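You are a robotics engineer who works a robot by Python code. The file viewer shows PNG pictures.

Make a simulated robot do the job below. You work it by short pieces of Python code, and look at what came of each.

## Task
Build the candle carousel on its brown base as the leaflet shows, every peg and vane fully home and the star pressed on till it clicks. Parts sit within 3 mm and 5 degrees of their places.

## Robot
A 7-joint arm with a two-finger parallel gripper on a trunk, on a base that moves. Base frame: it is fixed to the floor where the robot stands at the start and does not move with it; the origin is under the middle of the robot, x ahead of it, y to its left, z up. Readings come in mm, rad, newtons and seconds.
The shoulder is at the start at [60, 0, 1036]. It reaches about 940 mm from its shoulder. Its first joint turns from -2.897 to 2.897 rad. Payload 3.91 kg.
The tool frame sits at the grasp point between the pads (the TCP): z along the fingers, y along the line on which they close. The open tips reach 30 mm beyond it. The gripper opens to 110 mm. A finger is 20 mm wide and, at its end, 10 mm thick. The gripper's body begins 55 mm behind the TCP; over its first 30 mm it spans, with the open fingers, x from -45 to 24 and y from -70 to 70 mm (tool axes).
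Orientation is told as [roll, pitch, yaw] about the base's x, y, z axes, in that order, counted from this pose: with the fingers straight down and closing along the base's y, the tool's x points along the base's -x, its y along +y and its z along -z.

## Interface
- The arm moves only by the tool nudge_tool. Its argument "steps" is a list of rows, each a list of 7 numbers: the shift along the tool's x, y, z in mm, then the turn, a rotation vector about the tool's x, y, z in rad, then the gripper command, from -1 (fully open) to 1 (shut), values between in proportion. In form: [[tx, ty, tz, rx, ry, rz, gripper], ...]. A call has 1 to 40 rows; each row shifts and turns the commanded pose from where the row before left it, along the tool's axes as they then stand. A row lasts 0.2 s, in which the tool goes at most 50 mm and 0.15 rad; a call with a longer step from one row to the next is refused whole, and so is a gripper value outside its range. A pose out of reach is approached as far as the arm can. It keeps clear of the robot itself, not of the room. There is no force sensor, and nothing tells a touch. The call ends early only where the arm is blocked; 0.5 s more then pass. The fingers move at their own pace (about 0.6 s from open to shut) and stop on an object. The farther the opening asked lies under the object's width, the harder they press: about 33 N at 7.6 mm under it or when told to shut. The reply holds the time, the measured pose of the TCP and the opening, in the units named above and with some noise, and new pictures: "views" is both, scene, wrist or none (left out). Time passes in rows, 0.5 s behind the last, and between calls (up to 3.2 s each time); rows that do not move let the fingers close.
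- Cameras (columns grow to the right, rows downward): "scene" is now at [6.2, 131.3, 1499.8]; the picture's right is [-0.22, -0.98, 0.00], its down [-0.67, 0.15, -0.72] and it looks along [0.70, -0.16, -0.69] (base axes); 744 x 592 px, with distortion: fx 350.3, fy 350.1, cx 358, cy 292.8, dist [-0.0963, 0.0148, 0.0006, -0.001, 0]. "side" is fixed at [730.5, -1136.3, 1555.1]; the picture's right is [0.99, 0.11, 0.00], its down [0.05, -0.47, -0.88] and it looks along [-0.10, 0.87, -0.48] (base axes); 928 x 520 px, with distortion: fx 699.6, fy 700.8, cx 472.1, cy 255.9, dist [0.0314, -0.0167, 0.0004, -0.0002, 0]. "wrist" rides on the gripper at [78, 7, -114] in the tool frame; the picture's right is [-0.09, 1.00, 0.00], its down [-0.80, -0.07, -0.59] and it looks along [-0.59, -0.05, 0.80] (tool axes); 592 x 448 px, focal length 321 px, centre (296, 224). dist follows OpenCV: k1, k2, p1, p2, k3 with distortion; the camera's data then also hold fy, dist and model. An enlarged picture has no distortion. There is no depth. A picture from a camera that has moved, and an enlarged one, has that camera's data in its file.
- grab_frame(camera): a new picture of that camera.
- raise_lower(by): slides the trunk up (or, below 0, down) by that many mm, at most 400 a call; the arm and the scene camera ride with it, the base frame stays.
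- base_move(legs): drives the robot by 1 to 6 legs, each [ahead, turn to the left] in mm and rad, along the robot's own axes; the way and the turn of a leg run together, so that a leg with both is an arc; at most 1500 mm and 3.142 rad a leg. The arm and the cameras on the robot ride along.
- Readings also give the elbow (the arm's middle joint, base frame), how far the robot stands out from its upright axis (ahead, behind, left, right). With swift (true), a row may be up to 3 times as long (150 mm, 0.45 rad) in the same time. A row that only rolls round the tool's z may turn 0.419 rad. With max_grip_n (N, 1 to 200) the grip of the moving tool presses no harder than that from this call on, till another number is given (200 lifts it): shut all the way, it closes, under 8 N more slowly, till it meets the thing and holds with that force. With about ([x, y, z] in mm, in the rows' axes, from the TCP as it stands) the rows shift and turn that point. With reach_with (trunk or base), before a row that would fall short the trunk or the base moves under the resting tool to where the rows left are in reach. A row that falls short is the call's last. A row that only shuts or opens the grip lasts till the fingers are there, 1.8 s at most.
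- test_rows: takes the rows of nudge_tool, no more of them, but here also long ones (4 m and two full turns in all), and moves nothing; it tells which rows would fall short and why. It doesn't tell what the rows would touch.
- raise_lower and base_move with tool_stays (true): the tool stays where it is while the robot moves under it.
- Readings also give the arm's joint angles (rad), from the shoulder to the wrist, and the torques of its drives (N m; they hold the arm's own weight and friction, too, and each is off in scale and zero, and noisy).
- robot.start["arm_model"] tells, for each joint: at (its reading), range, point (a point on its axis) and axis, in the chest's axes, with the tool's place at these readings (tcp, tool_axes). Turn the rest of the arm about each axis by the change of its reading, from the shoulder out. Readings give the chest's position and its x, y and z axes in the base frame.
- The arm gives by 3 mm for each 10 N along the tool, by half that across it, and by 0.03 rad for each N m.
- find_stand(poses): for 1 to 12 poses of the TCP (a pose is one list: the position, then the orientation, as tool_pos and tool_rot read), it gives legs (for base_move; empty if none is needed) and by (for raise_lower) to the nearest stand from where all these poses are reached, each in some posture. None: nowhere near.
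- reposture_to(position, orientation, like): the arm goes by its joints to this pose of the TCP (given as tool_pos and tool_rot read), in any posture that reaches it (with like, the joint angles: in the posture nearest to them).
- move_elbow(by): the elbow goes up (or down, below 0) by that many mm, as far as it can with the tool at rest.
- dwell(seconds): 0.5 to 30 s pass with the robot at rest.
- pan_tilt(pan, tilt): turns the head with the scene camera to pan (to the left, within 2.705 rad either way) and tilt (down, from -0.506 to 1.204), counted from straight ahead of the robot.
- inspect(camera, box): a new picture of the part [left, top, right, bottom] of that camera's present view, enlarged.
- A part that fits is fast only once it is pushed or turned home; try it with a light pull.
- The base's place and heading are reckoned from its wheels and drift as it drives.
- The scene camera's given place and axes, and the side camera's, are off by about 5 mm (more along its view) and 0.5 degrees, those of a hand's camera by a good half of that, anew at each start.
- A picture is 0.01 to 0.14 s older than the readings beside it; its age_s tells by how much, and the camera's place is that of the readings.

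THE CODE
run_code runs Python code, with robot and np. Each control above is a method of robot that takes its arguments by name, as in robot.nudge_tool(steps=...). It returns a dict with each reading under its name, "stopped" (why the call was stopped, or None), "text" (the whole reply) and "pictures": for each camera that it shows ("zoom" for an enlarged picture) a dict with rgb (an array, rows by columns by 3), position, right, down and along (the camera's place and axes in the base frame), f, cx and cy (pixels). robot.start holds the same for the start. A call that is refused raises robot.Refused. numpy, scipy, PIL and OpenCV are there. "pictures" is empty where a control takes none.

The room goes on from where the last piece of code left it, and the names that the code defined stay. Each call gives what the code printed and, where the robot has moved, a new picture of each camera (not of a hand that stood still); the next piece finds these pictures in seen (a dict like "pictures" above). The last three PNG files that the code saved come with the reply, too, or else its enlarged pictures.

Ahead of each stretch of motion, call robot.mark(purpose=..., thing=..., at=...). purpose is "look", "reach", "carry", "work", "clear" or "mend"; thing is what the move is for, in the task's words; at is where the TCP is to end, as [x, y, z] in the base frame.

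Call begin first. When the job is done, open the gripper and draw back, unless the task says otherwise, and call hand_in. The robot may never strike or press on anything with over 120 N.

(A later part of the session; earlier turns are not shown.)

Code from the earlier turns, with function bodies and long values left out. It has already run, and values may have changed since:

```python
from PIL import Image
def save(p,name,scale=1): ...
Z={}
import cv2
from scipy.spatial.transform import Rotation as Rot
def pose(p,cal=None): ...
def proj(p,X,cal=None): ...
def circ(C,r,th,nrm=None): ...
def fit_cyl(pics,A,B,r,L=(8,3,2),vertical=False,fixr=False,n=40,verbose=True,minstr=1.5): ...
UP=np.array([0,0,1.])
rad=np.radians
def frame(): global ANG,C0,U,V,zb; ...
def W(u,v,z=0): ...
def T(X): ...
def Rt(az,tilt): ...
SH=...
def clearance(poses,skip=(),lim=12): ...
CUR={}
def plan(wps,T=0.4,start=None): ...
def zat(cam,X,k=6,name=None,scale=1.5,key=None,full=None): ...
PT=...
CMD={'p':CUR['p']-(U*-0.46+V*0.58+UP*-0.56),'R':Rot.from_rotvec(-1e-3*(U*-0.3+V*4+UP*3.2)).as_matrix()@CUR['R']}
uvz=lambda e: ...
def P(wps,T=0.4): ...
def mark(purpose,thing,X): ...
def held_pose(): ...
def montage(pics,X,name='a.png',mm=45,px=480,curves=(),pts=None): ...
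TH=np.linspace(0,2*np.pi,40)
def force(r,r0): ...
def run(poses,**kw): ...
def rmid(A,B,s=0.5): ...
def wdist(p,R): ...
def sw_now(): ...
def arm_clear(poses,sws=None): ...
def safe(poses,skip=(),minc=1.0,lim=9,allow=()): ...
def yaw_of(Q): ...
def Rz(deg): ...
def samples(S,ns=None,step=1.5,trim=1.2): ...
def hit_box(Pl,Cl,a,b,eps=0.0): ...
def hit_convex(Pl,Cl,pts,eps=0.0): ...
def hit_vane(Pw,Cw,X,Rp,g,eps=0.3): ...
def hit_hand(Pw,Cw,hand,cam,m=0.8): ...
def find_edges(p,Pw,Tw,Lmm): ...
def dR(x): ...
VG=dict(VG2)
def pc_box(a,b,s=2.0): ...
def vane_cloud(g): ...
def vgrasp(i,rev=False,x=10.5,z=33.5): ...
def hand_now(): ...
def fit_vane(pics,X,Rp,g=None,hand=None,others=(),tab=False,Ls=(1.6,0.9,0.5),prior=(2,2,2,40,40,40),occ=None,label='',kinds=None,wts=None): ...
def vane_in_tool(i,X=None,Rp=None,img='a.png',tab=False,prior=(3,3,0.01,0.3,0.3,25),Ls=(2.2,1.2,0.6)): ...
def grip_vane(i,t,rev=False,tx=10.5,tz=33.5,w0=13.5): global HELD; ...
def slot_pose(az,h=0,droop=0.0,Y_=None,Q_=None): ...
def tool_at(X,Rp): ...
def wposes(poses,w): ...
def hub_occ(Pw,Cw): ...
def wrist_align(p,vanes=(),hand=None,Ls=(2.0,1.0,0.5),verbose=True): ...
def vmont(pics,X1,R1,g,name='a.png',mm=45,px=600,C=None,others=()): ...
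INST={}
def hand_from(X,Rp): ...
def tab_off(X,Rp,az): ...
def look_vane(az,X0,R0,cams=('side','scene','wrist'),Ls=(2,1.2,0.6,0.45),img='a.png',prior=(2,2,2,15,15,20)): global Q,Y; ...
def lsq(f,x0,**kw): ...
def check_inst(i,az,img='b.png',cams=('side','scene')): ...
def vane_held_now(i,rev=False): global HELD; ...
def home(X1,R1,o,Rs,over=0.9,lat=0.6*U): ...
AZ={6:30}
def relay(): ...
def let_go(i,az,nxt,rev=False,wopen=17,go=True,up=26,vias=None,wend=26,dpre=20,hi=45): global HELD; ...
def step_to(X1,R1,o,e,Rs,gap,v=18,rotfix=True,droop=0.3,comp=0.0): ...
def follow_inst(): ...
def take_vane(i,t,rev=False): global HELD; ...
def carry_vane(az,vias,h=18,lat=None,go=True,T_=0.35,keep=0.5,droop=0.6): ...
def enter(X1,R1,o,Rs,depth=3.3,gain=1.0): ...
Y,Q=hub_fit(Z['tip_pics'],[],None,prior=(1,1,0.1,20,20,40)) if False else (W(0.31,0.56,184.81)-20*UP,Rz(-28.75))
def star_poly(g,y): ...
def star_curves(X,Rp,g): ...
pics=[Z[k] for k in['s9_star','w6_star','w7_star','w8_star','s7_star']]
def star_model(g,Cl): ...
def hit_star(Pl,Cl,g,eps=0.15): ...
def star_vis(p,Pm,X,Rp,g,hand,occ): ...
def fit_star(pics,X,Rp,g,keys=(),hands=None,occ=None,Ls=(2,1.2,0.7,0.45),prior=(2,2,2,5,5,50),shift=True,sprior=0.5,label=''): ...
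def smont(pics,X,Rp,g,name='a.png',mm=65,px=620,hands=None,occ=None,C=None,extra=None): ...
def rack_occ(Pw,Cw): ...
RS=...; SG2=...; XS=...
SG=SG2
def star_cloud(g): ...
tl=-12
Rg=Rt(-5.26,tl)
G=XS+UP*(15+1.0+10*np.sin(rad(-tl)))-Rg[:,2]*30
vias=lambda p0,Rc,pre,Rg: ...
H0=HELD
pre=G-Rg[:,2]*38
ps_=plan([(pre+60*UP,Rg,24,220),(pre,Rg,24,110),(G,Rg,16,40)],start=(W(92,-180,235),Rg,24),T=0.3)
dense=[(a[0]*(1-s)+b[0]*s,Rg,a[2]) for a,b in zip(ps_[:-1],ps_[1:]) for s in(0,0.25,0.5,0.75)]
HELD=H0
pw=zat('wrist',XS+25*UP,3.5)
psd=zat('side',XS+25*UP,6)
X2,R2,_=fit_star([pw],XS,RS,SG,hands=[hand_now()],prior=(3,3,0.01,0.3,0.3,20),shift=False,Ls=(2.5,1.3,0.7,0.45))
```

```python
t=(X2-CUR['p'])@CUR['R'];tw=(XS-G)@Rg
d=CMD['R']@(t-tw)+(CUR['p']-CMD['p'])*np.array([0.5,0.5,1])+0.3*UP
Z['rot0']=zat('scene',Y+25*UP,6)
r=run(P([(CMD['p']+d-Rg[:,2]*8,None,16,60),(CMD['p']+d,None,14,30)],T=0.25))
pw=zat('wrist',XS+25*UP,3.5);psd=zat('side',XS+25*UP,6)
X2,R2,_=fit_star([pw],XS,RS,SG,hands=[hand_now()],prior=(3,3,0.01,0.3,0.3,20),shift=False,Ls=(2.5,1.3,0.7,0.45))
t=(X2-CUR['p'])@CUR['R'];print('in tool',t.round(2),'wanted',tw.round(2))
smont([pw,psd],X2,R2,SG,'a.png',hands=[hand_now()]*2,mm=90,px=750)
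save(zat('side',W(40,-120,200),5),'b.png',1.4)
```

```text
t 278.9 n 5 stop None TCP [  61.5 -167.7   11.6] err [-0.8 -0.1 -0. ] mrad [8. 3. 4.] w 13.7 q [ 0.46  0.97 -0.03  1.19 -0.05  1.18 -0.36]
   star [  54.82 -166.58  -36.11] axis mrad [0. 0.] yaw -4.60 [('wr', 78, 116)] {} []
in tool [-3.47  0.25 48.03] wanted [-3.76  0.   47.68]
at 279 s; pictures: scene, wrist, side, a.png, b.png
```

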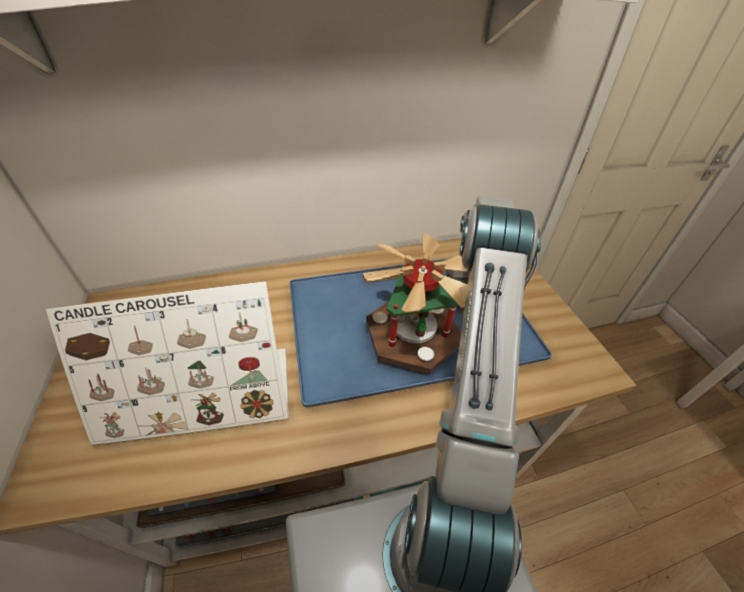

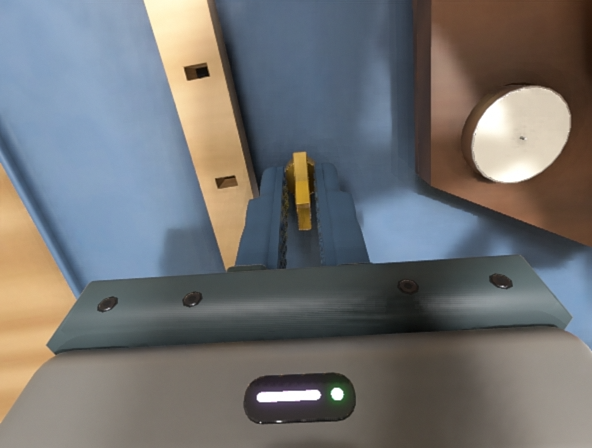

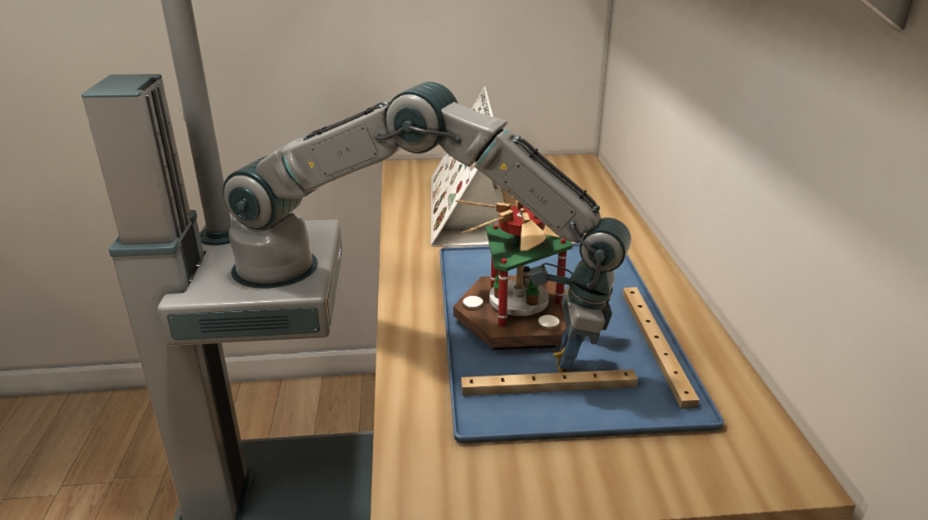

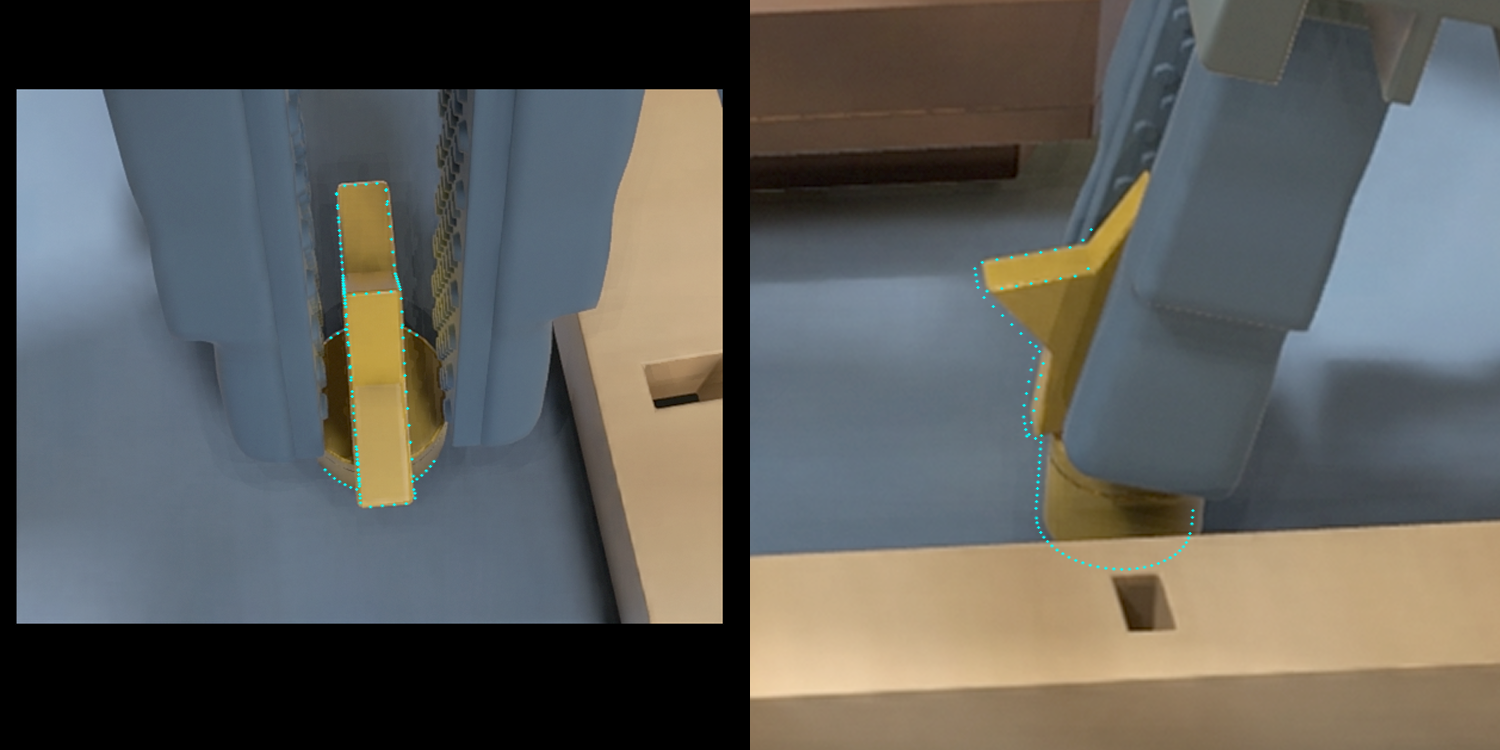

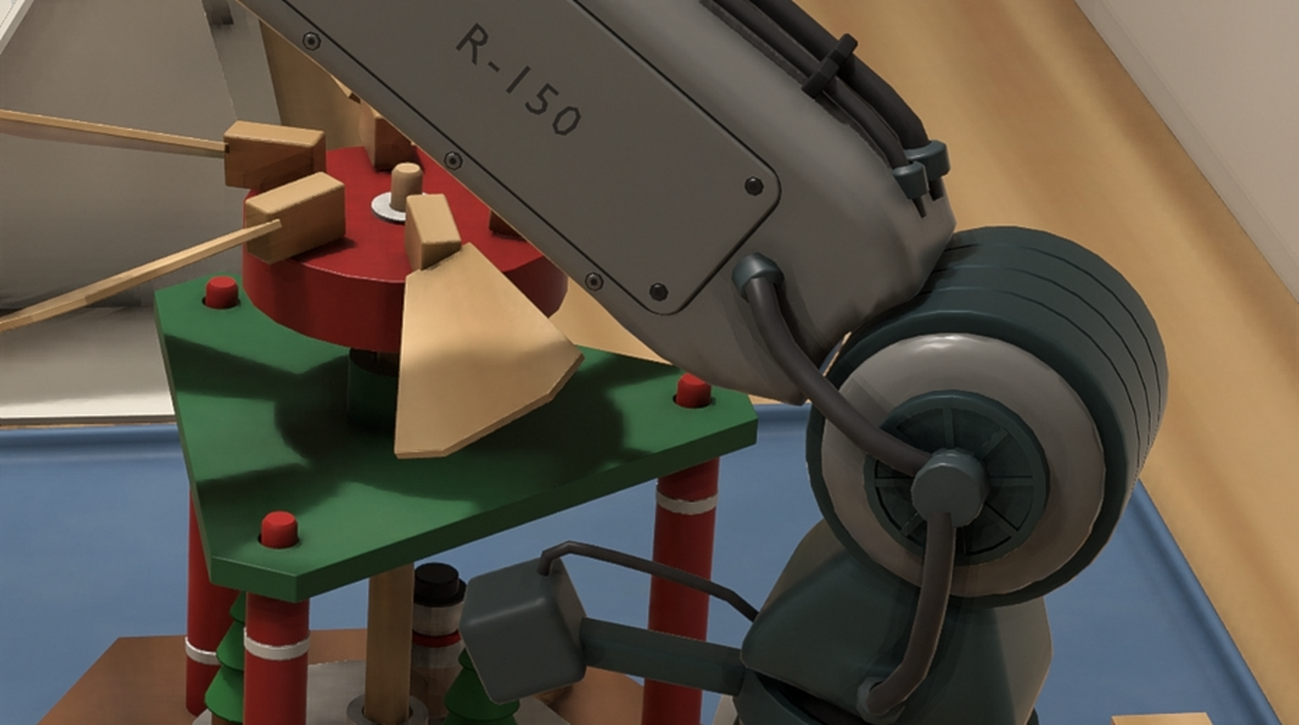

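```python
r0=CUR['r'];p1=CMD['p']+CMD['R'][:,1]*0.2
r=run([(p1,CMD['R'],9.5),(p1,CMD['R'],0)]);print(force(r,r0))
pw=zat('wrist',XS+25*UP,3.5);psd=zat('side',XS+25*UP,6)
X3,R3,_=fit_star([pw,psd],XS,RS,SG,hands=[hand_now()]*2,occ=rack_occ,prior=(2,0.3,0.3,20,20,20),Ls=(2.0,1.2,0.7,0.45),sprior=1.5)
smont([pw,psd],X3,R3,SG,'a.png',hands=[hand_now()]*2,mm=90,px=750)
HELD=('star',np.array([t[0],0,t[2]]),CUR['R'].T@R3);print(HELD)
tp=[zat('side',Y+28*UP,6),zat('scene',Y+28*UP,6)]
A_,B_,r_=fit_cyl(tp,W(0.2,0.5,188),W(0.2,0.5,195.5),4.0,L=(5,3,2),vertical=True);print(T(A_),T(B_))
montage(tp,Y+28*UP,'b.png',mm=30,px=700,curves=[circ(W(*T(A_)[:2],197.8),3.0,TH),circ(W(*T(A_)[:2],196.3),4.0,TH),circ(W(*T(A_)[:2],186.4),4.0,TH)])
```

```text
t 279.9 n 2 stop None TCP [  61.6 -167.6   11.4] err [-0.6 -0.4 -0.4] mrad [8. 3. 4.] w 5.0 q [ 0.46  0.97 -0.03  1.19 -0.05  1.18 -0.36]
[ 0.8 -0.3 -1.2]
   star [  56.05 -167.34  -36.13] axis mrad [3. 4.] yaw -4.14 [('wr', 25, 43), ('si', 37, 49)] {} [array([-1.5, -0. ,  1.6])]
('star', array([-3.47,  0.  , 48.03]), array([[-0.98,  0.01,  0.21],
       [ 0.02,  1.  ,  0.01],
       [-0.21,  0.01, -0.98]]))
  cyl [ 702.76   -1.12 1030.21] [ 702.76   -1.12 1037.71] d=7.91 [('side', 0.04, 0.09, 75), ('scene', -0.04, 0.07, 77)]
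[  0.04   0.47 188.  ] [  0.04   0.47 195.5 ]
at 280 s; pictures: scene, wrist, side, a.png, b.png
```

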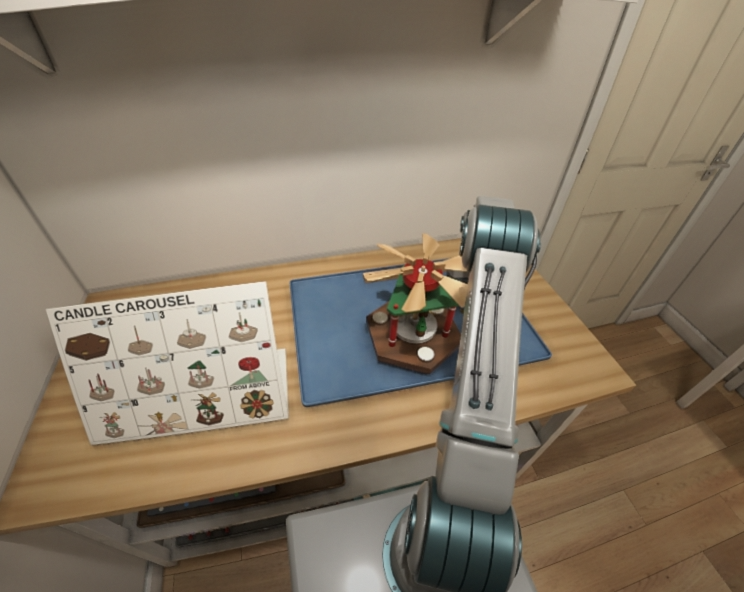

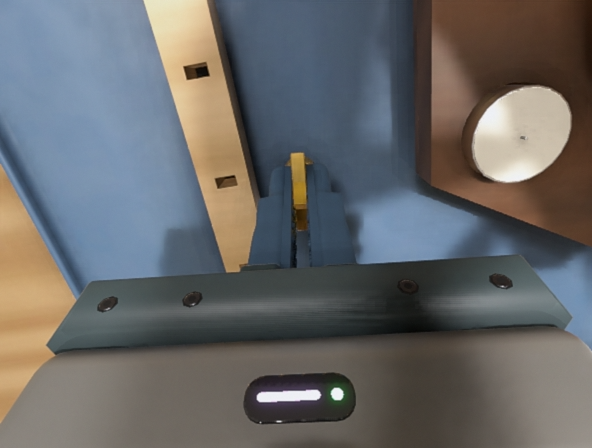

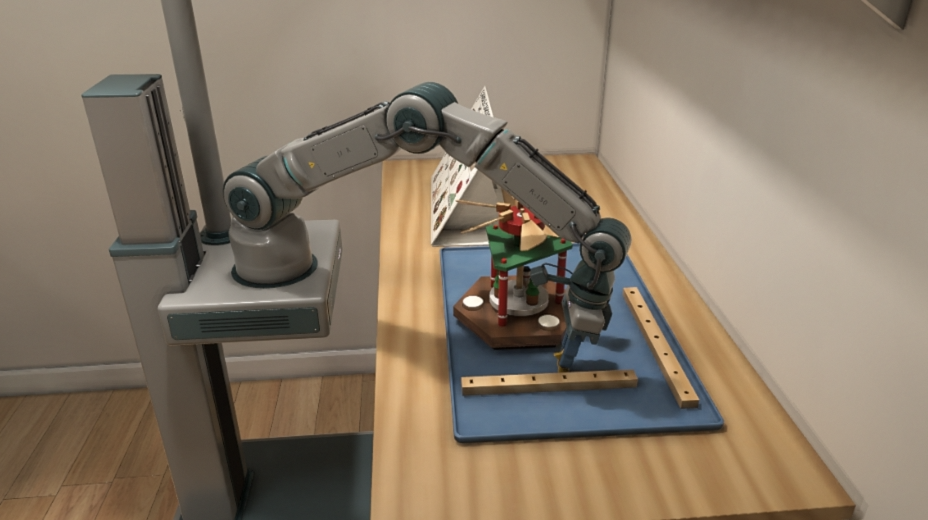

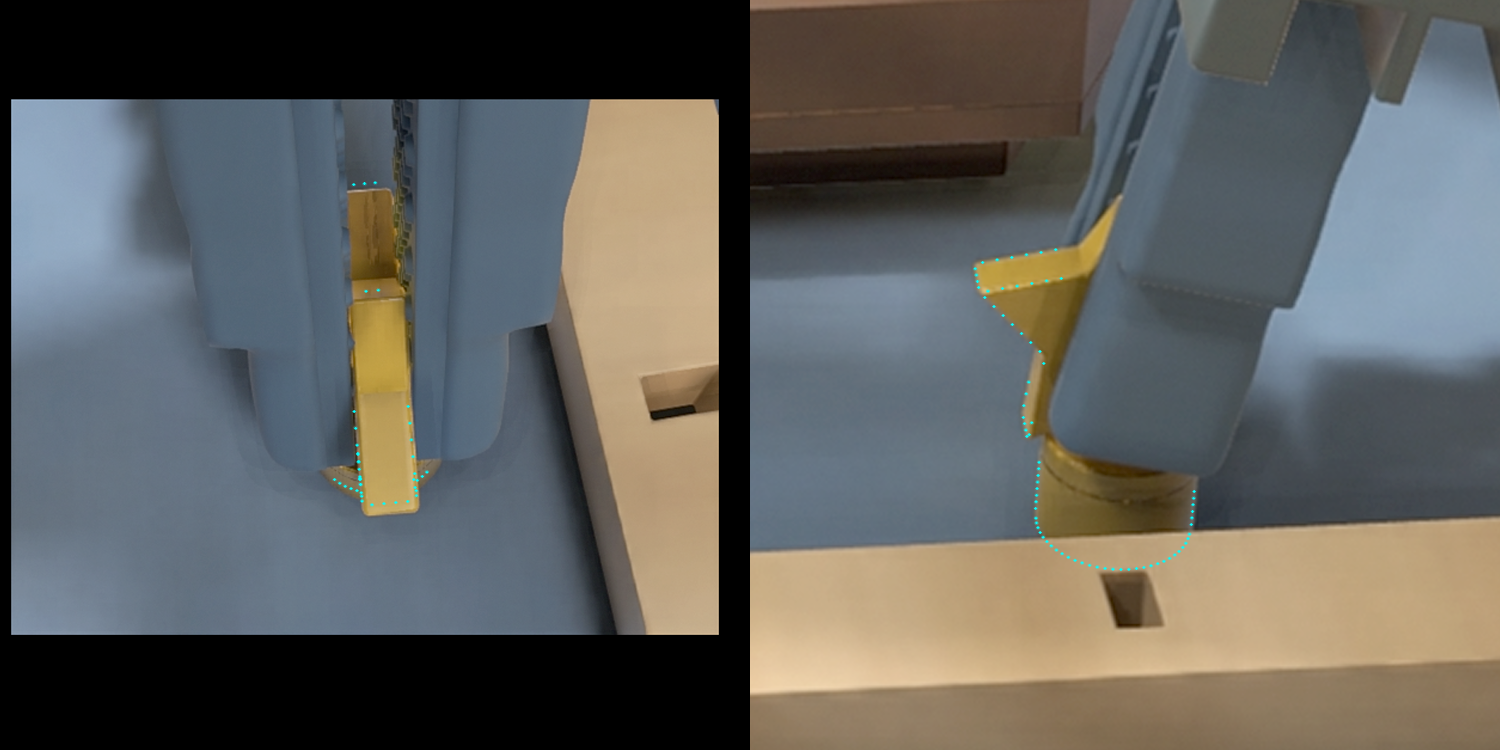

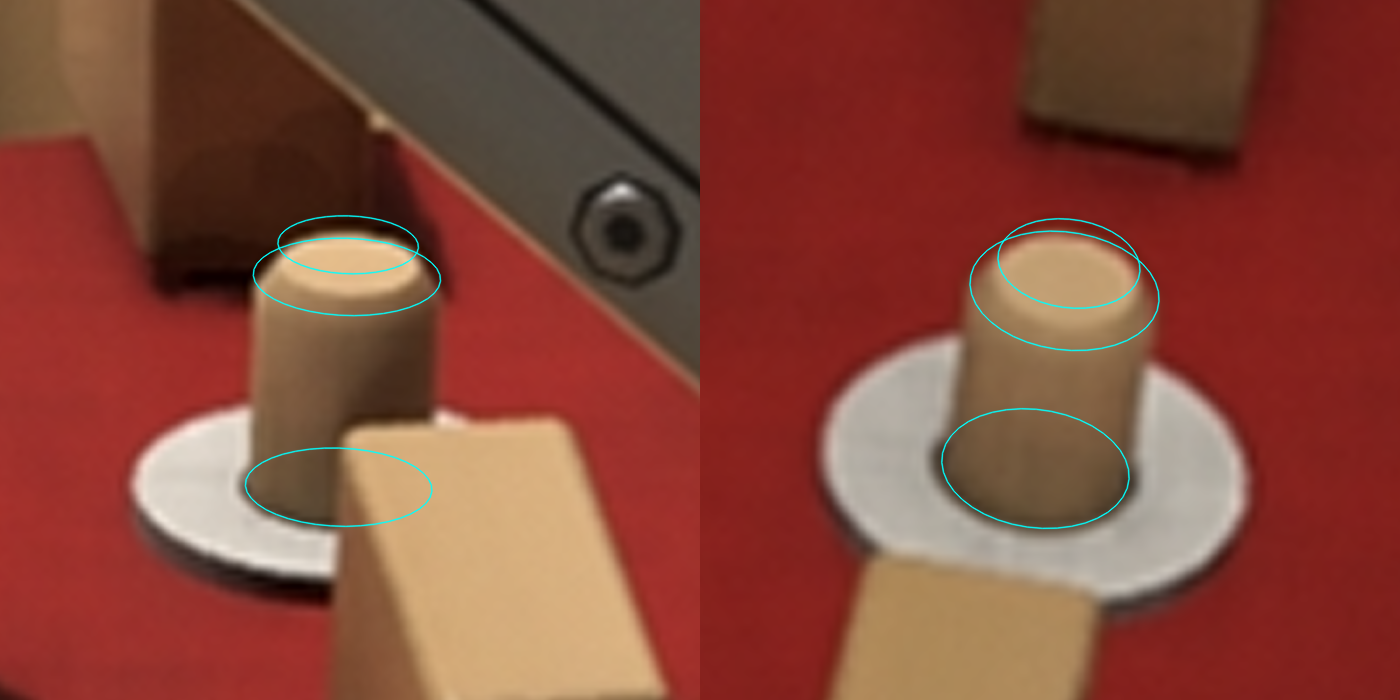

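```python
TIP=W(0.04,0.47,196.8)
HELD=('star',np.array([HELD[1][0],-0.4,HELD[1][2]]),HELD[2])
pt,Rtt=tool_at(TIP+7*UP,Rz(-89.3));p0=CMD['p'].copy();Rc=CMD['R'].copy()
wps=[(p0+22*UP+3*U,Rc,0,60),(p0+110*UP+20*U-12*V,Rc,0,170),(W(85,-172,255),rmid(Rc,Rtt,0.25),0,220),(W(15,-40,285),rmid(Rc,Rtt,0.9),0,220),(pt+20*UP,Rtt,0,130),(pt,Rtt,0,55)]
poses=P(wps,T=0.35)
dense=[(a[0]*(1-s)+b[0]*s,rmid(a[1],b[1],s),6) for a,b in zip(poses[:-1],poses[1:]) for s in(0,0.33,0.66)]
c=clearance(dense,lim=20);print(c)
if safe(poses,allow=('tray/held',)) and all(v[0]>5 or k=='tray/held' for k,v in c.items()):
    mark('carry','the star',pt-17*UP);r=run(poses)
    Xh,Rh=held_pose()
    def rotor_occ(Pw,Cw):
        h=np.zeros(len(Pw),bool)
        for Xo,Ro in INST.values(): h|=hit_vane(Pw,Cw,Xo,Ro,VG,-1.0)
        return h
    def hand_star(X,Rp):
        R=Rp@HELD[2].T;return (X-R@HELD[1],R,6.0)
    pics=[zat('side',Xh+15*UP,6),zat('scene',Xh+15*UP,6),zat('wrist',Xh,3.5)]
    X1,R1,_=fit_star(pics[:2],Xh,Rh,SG,hands=[hand_star(Xh,Rh)]*2,occ=rotor_occ,Ls=(2.5,1.3,0.7,0.45),prior=(2,2,2,10,10,10))
    smont(pics,X1,R1,SG,'a.png',hands=[hand_star(X1,R1)]*3,occ=rotor_occ,mm=70,C=X1+10*UP)
```

```text
{'vane1/cam': (13.6, 4), 'tray/tip': (19.1, 0), 'tray/held': (2.7, 0), 'vrack/tip': (11.5, 0), 'vrack/held': (15.0, 4), 'shaft/held': (8.3, 56), 'vane1/held': (15.7, 56), 'vane2/held': (15.6, 56), 'vane3/held': (16.0, 56), 'vane4/held': (15.6, 56), 'vane5/held': (15.9, 56), 'vane6/held': (16.1, 56), 'hub/held': (19.9, 56)}
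clear {'tray/held': (2.7, 0), 'shaft/held': (7.3, 19)} arm (17.7, 0, 31) sw 1 | every row is in reach
t 284.5 n 20 stop None TCP [ -0.5  -6.5 251.3] err [-0.8 -0.7 -0.5] mrad [-1. -0.  6.] w 5.0 q [ 0.19  0.33 -0.21  1.61  0.28  1.29  1.1 ]
   star [  0.7   -0.78 204.08] axis mrad [-14.  -2.] yaw -89.68 [('si', 67, 81), ('sc', 61, 87)] {} []
at 285 s; pictures: scene, wrist, side, a.png
```

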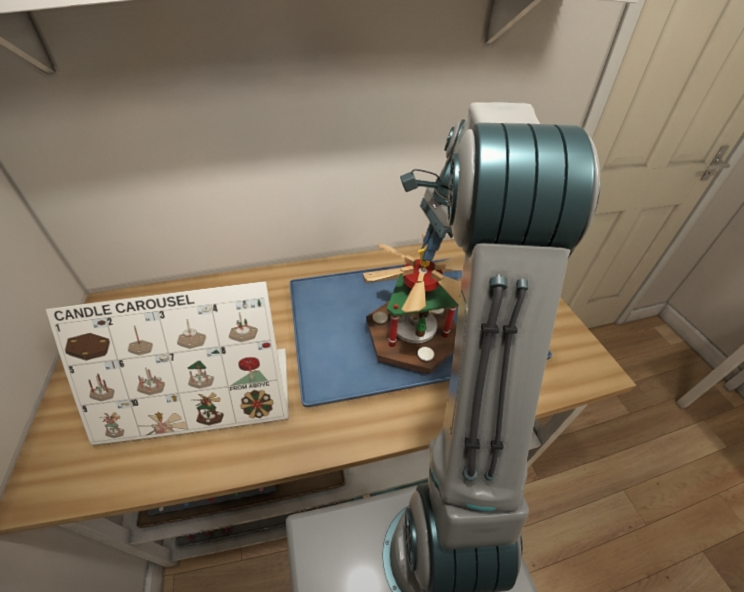

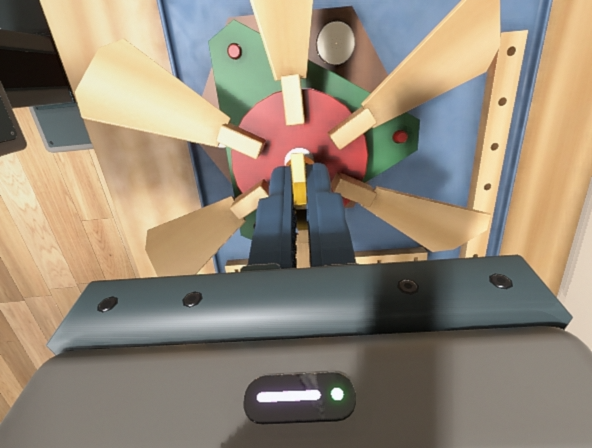

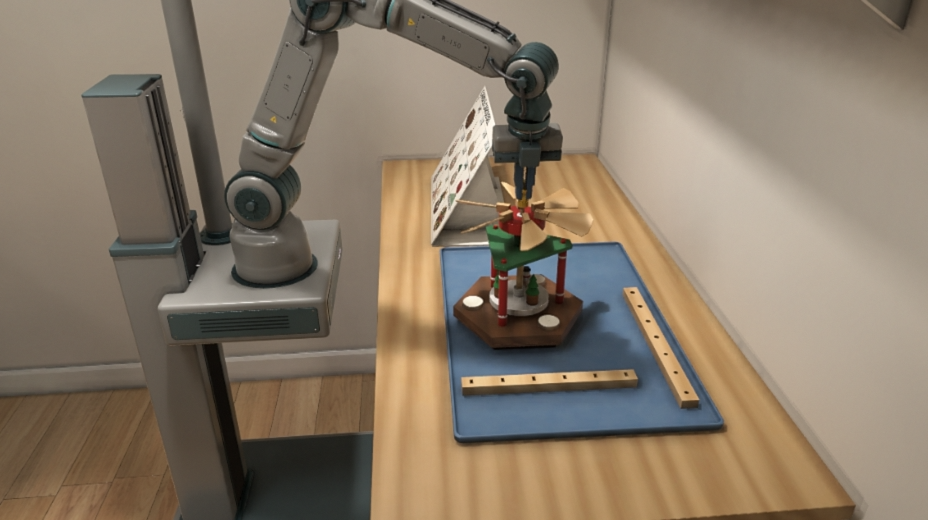

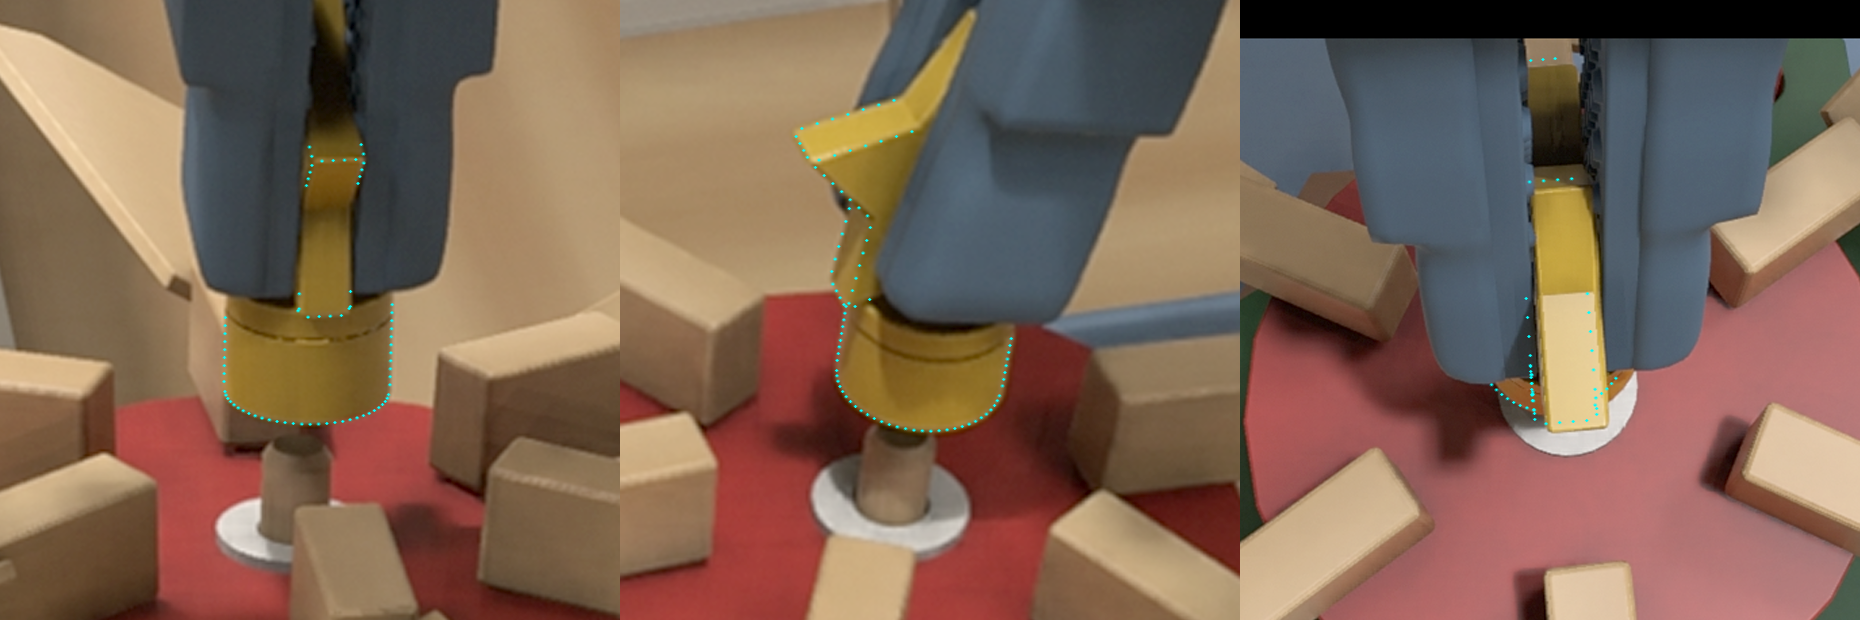

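```python
print('pad line slope mrad',CMD['R'][2,1]*1e3,CUR['Rm'][2,1]*1e3)
def star_now(X0,R0,img='a.png',prior=(2,2,2,6,10,6),Ls=(2.2,1.2,0.7,0.45)):
    pics=[zat('side',X0+15*UP,6),zat('scene',X0+15*UP,6)]
    X1,R1,_=fit_star(pics,X0,R0,SG,hands=[hand_star(X0,R0)]*2,occ=rotor_occ,Ls=Ls,prior=prior)
    print('  cap bottom from tip',uvz(X1-TIP).round(2))
    smont(pics,X1,R1,SG,img,hands=[hand_star(X1,R1)]*2,occ=rotor_occ,mm=70,px=750,C=X1+10*UP);Z['last']=pics
    return X1,R1
Qc=Rot.from_rotvec(V*0.009).as_matrix()
off=X1-TIP;d=-(off-UP*off[2])*0.7-UP*(off[2]-1.4)
ptx=hand_star(X1,R1)[0]
r=run(P([(CMD['p']+d+(Qc-np.eye(3))@(ptx-X1),Qc@CMD['R'],0,13)],T=0.2))
X1,R1=star_now(TIP+1.4*UP,Qc@R1)
```

```text
pad line slope mrad 10.809440485323535 11.182968974931429
t 285.5 n 4 stop None TCP [ -1.8  -6.4 244.7] err [-1.7 -1.1 -0.9] mrad [ 0. -1. -3.] w 5.0 q [ 0.19  0.34 -0.21  1.62  0.28  1.28  1.1 ]
   star [ -0.22  -0.23 197.46] axis mrad [-3. -3.] yaw -90.02 [('si', 74, 84), ('sc', 62, 88)] {} []
  cap bottom from tip [-0.26 -0.7   0.66]
at 286 s; pictures: scene, wrist, side, a.png
```

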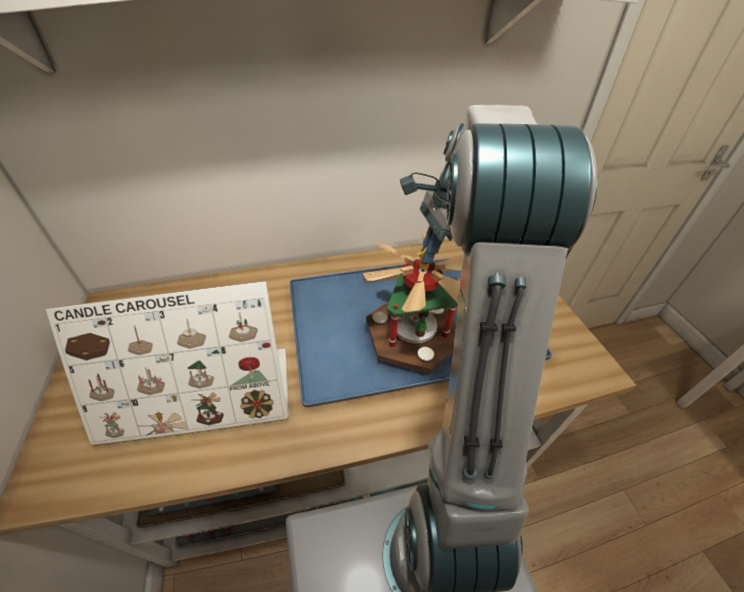

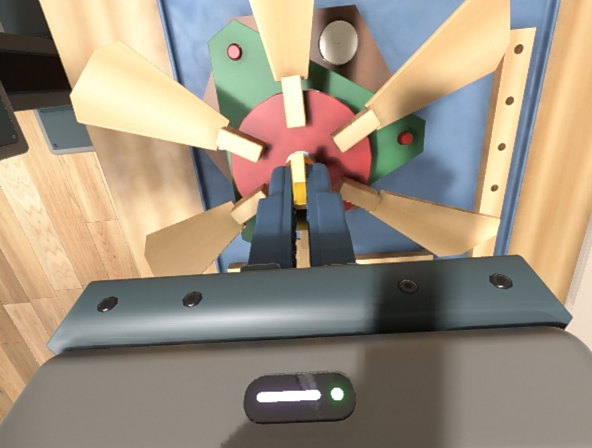

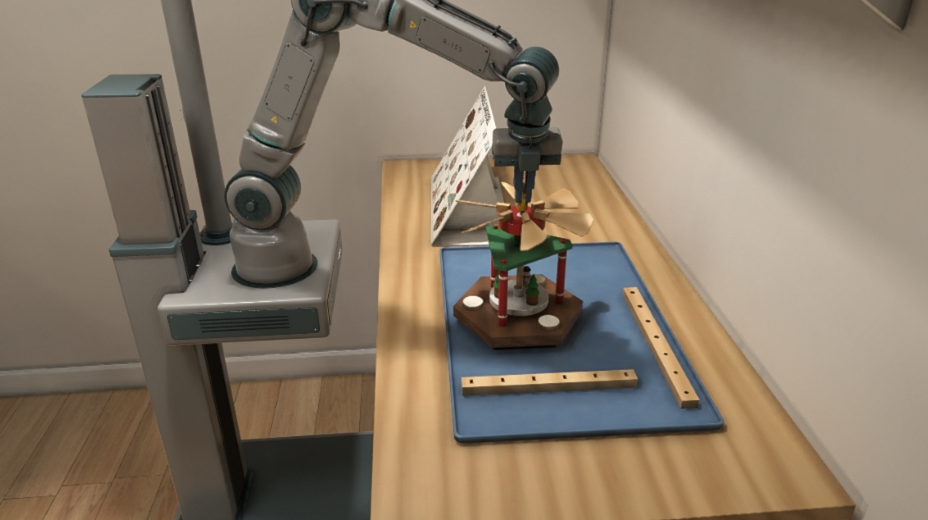

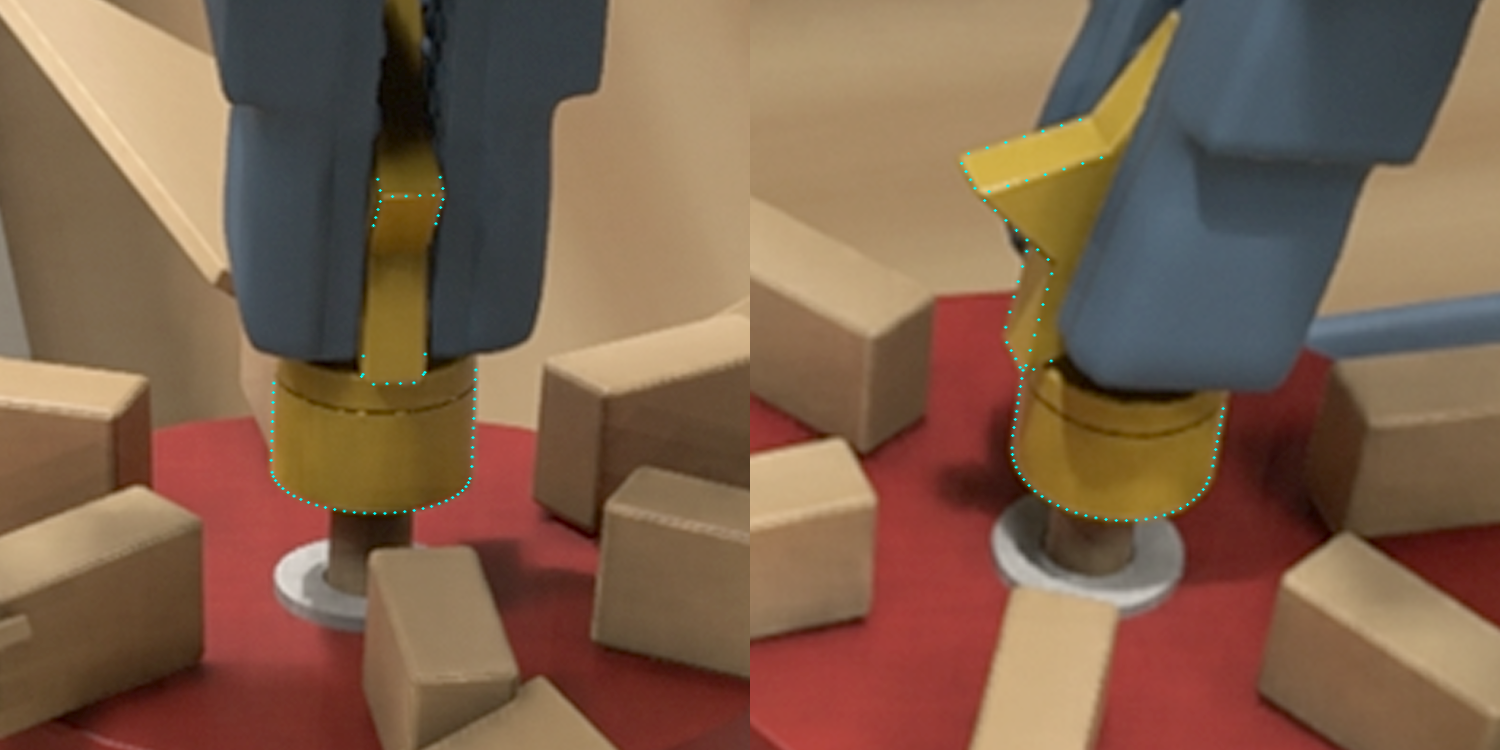

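```python
r0=CUR['r'];rfree=r0;p0=CMD['p'].copy();R=CMD['R'];d=0.15*U+0.65*V
r=run([(p0+d,R,0)]+[(p0+d-UP*z,R,0) for z in(1.2,3.5,6.0)]);print(force(r,r0))
X1,R1=star_now(TIP-5*UP,R1,Ls=(3,1.4,0.7,0.45))
```

```text
t 286.7 n 4 stop None TCP [ -0.9  -4.6 239.8] err [-1.7 -0.1  0.4] mrad [ 1. -1. -3.] w 5.0 q [ 0.19  0.34 -0.21  1.63  0.28  1.26  1.1 ]
[ 0.8 -0.2 -1.4]
   star [ -0.     1.12 192.8 ] axis mrad [-2. -4.] yaw -90.04 [('si', 44, 52), ('sc', 65, 92)] {} []
  cap bottom from tip [-0.04  0.65 -4.  ]
at 287 s; pictures: scene, wrist, side, a.png
```

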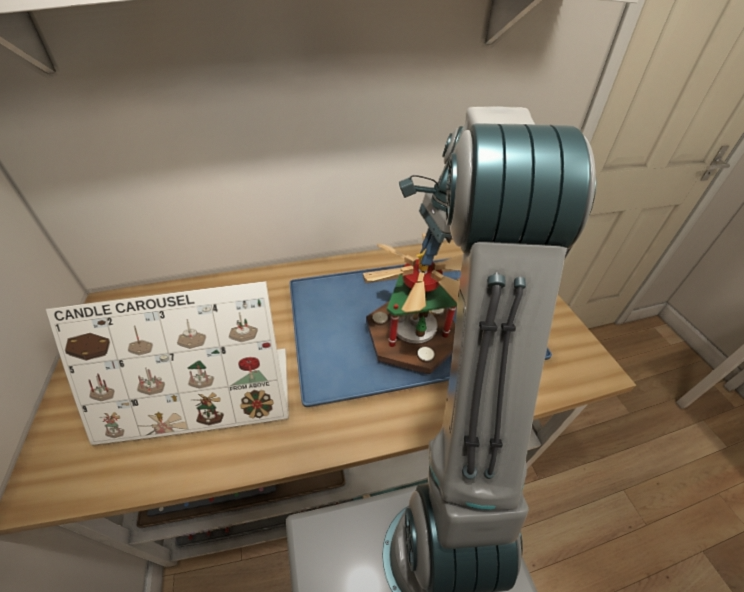

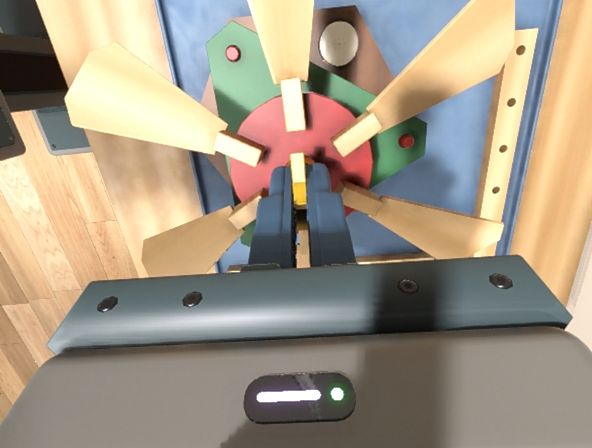

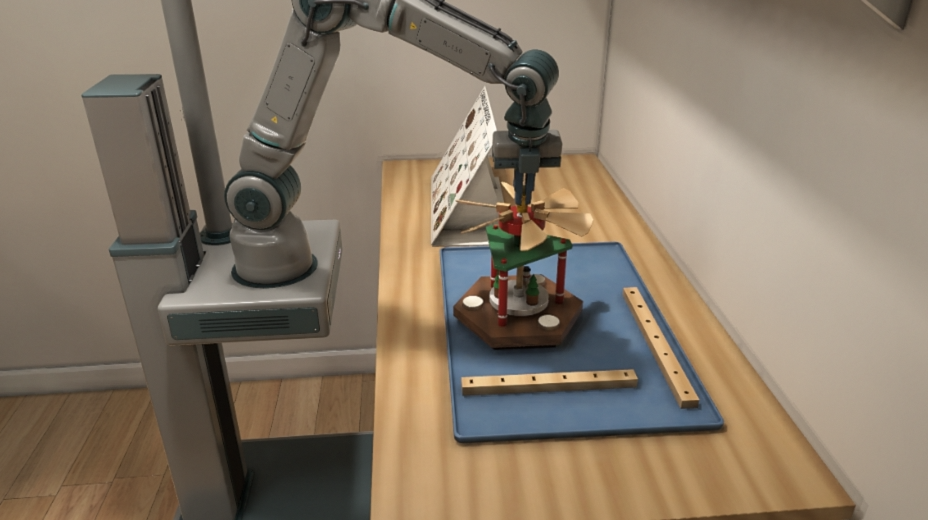

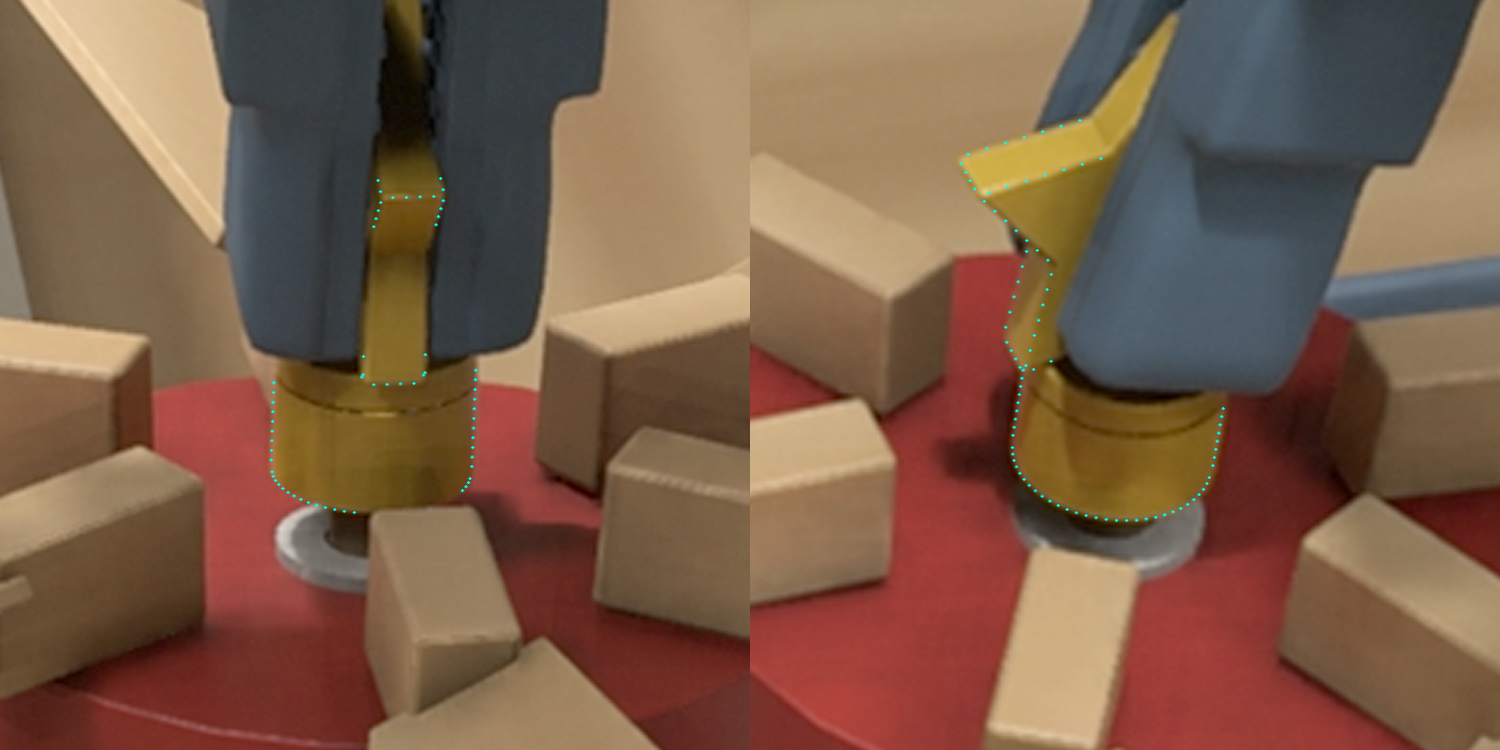

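```python
p0=CMD['p'].copy();R=CMD['R'];mark('work','the star',p0-7*UP)
d=0.2*U-0.3*V
r=run([(p0+d*s-UP*z,R,0) for s,z in((0.5,2.2),(1,4.2),(1,6.0),(1,7.5))]);print(force(r,rfree))
X1,R1=star_now(TIP-8.5*UP,R1,Ls=(3,1.6,0.8,0.45))
```

```text
t 287.7 n 4 stop None TCP [ -0.4  -6.  233.9] err [-0.6 -1.1  1.8] mrad [ 2. -2. -2.] w 5.0 q [ 0.19  0.35 -0.21  1.64  0.29  1.25  1.09]
[ 3.1 -0.3 -8.6]
   star [  0.27   0.16 186.72] axis mrad [-7. -7.] yaw -90.19 [('si', 54, 64), ('sc', 51, 78)] {} []
  cap bottom from tip [  0.23  -0.31 -10.08]
at 288 s; pictures: scene, wrist, side, a.png
```

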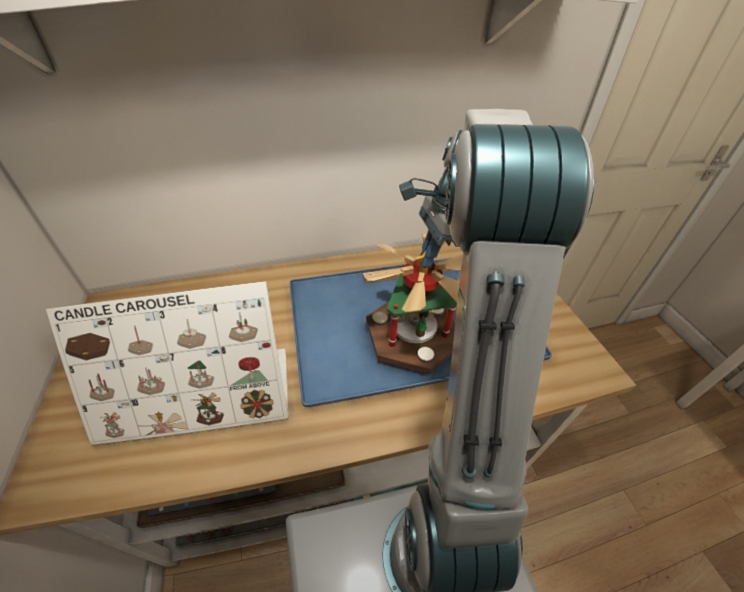

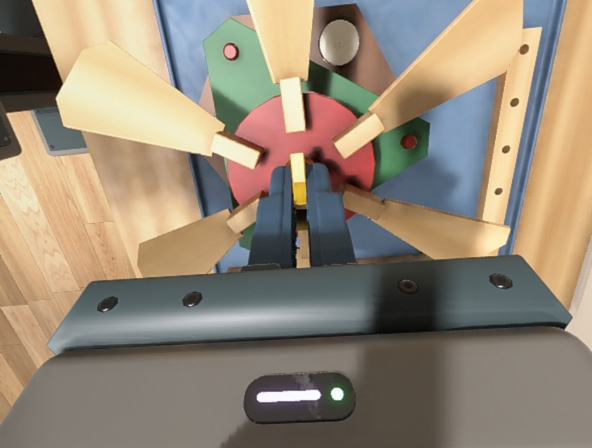

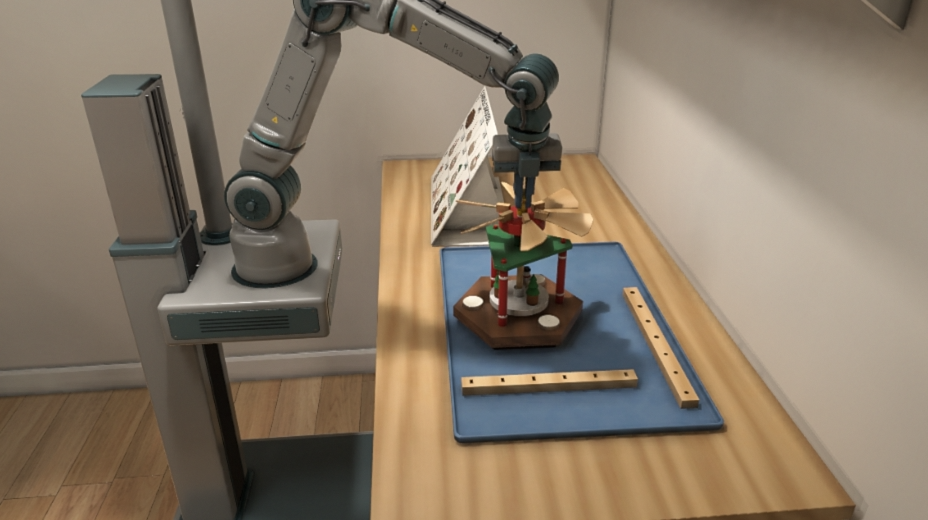

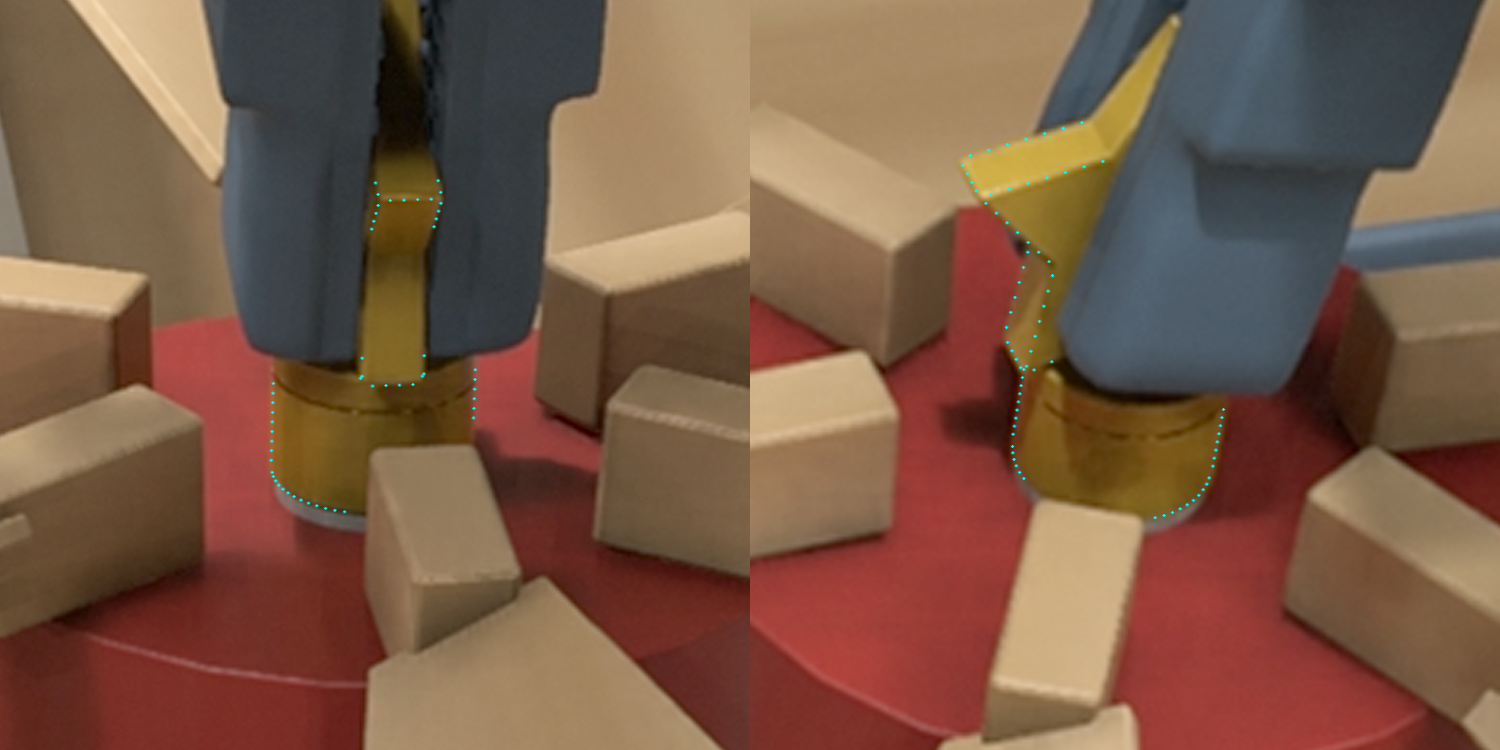

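```python
p0=CMD['p'].copy();R=CMD['R'];pseat=p0+UP*1.9
ring0=[zat('side',Y+20*UP,6),zat('scene',Y+20*UP,6)];Z['ring0']=ring0
r=run([(p0-UP*z,R,0) for z in(2.2,4.4,6.2)]);print(force(r,rfree))
X1,R1=star_now(X1,R1,Ls=(2,1.2,0.8,0.45))
```

```text
t 288.5 n 3 stop None TCP [ -1.3  -5.3 233.7] err [-1.5 -0.4  7.8] mrad [ 2. -5. -2.] w 5.0 q [ 0.19  0.35 -0.21  1.64  0.29  1.25  1.09]
[  2.6  -0.  -25.1]
   star [  0.22   0.48 186.67] axis mrad [-6. -7.] yaw -90.81 [('si', 43, 53), ('sc', 56, 79)] {} []
  cap bottom from tip [  0.18   0.01 -10.13]
at 289 s; pictures: scene, wrist, side, a.png
```

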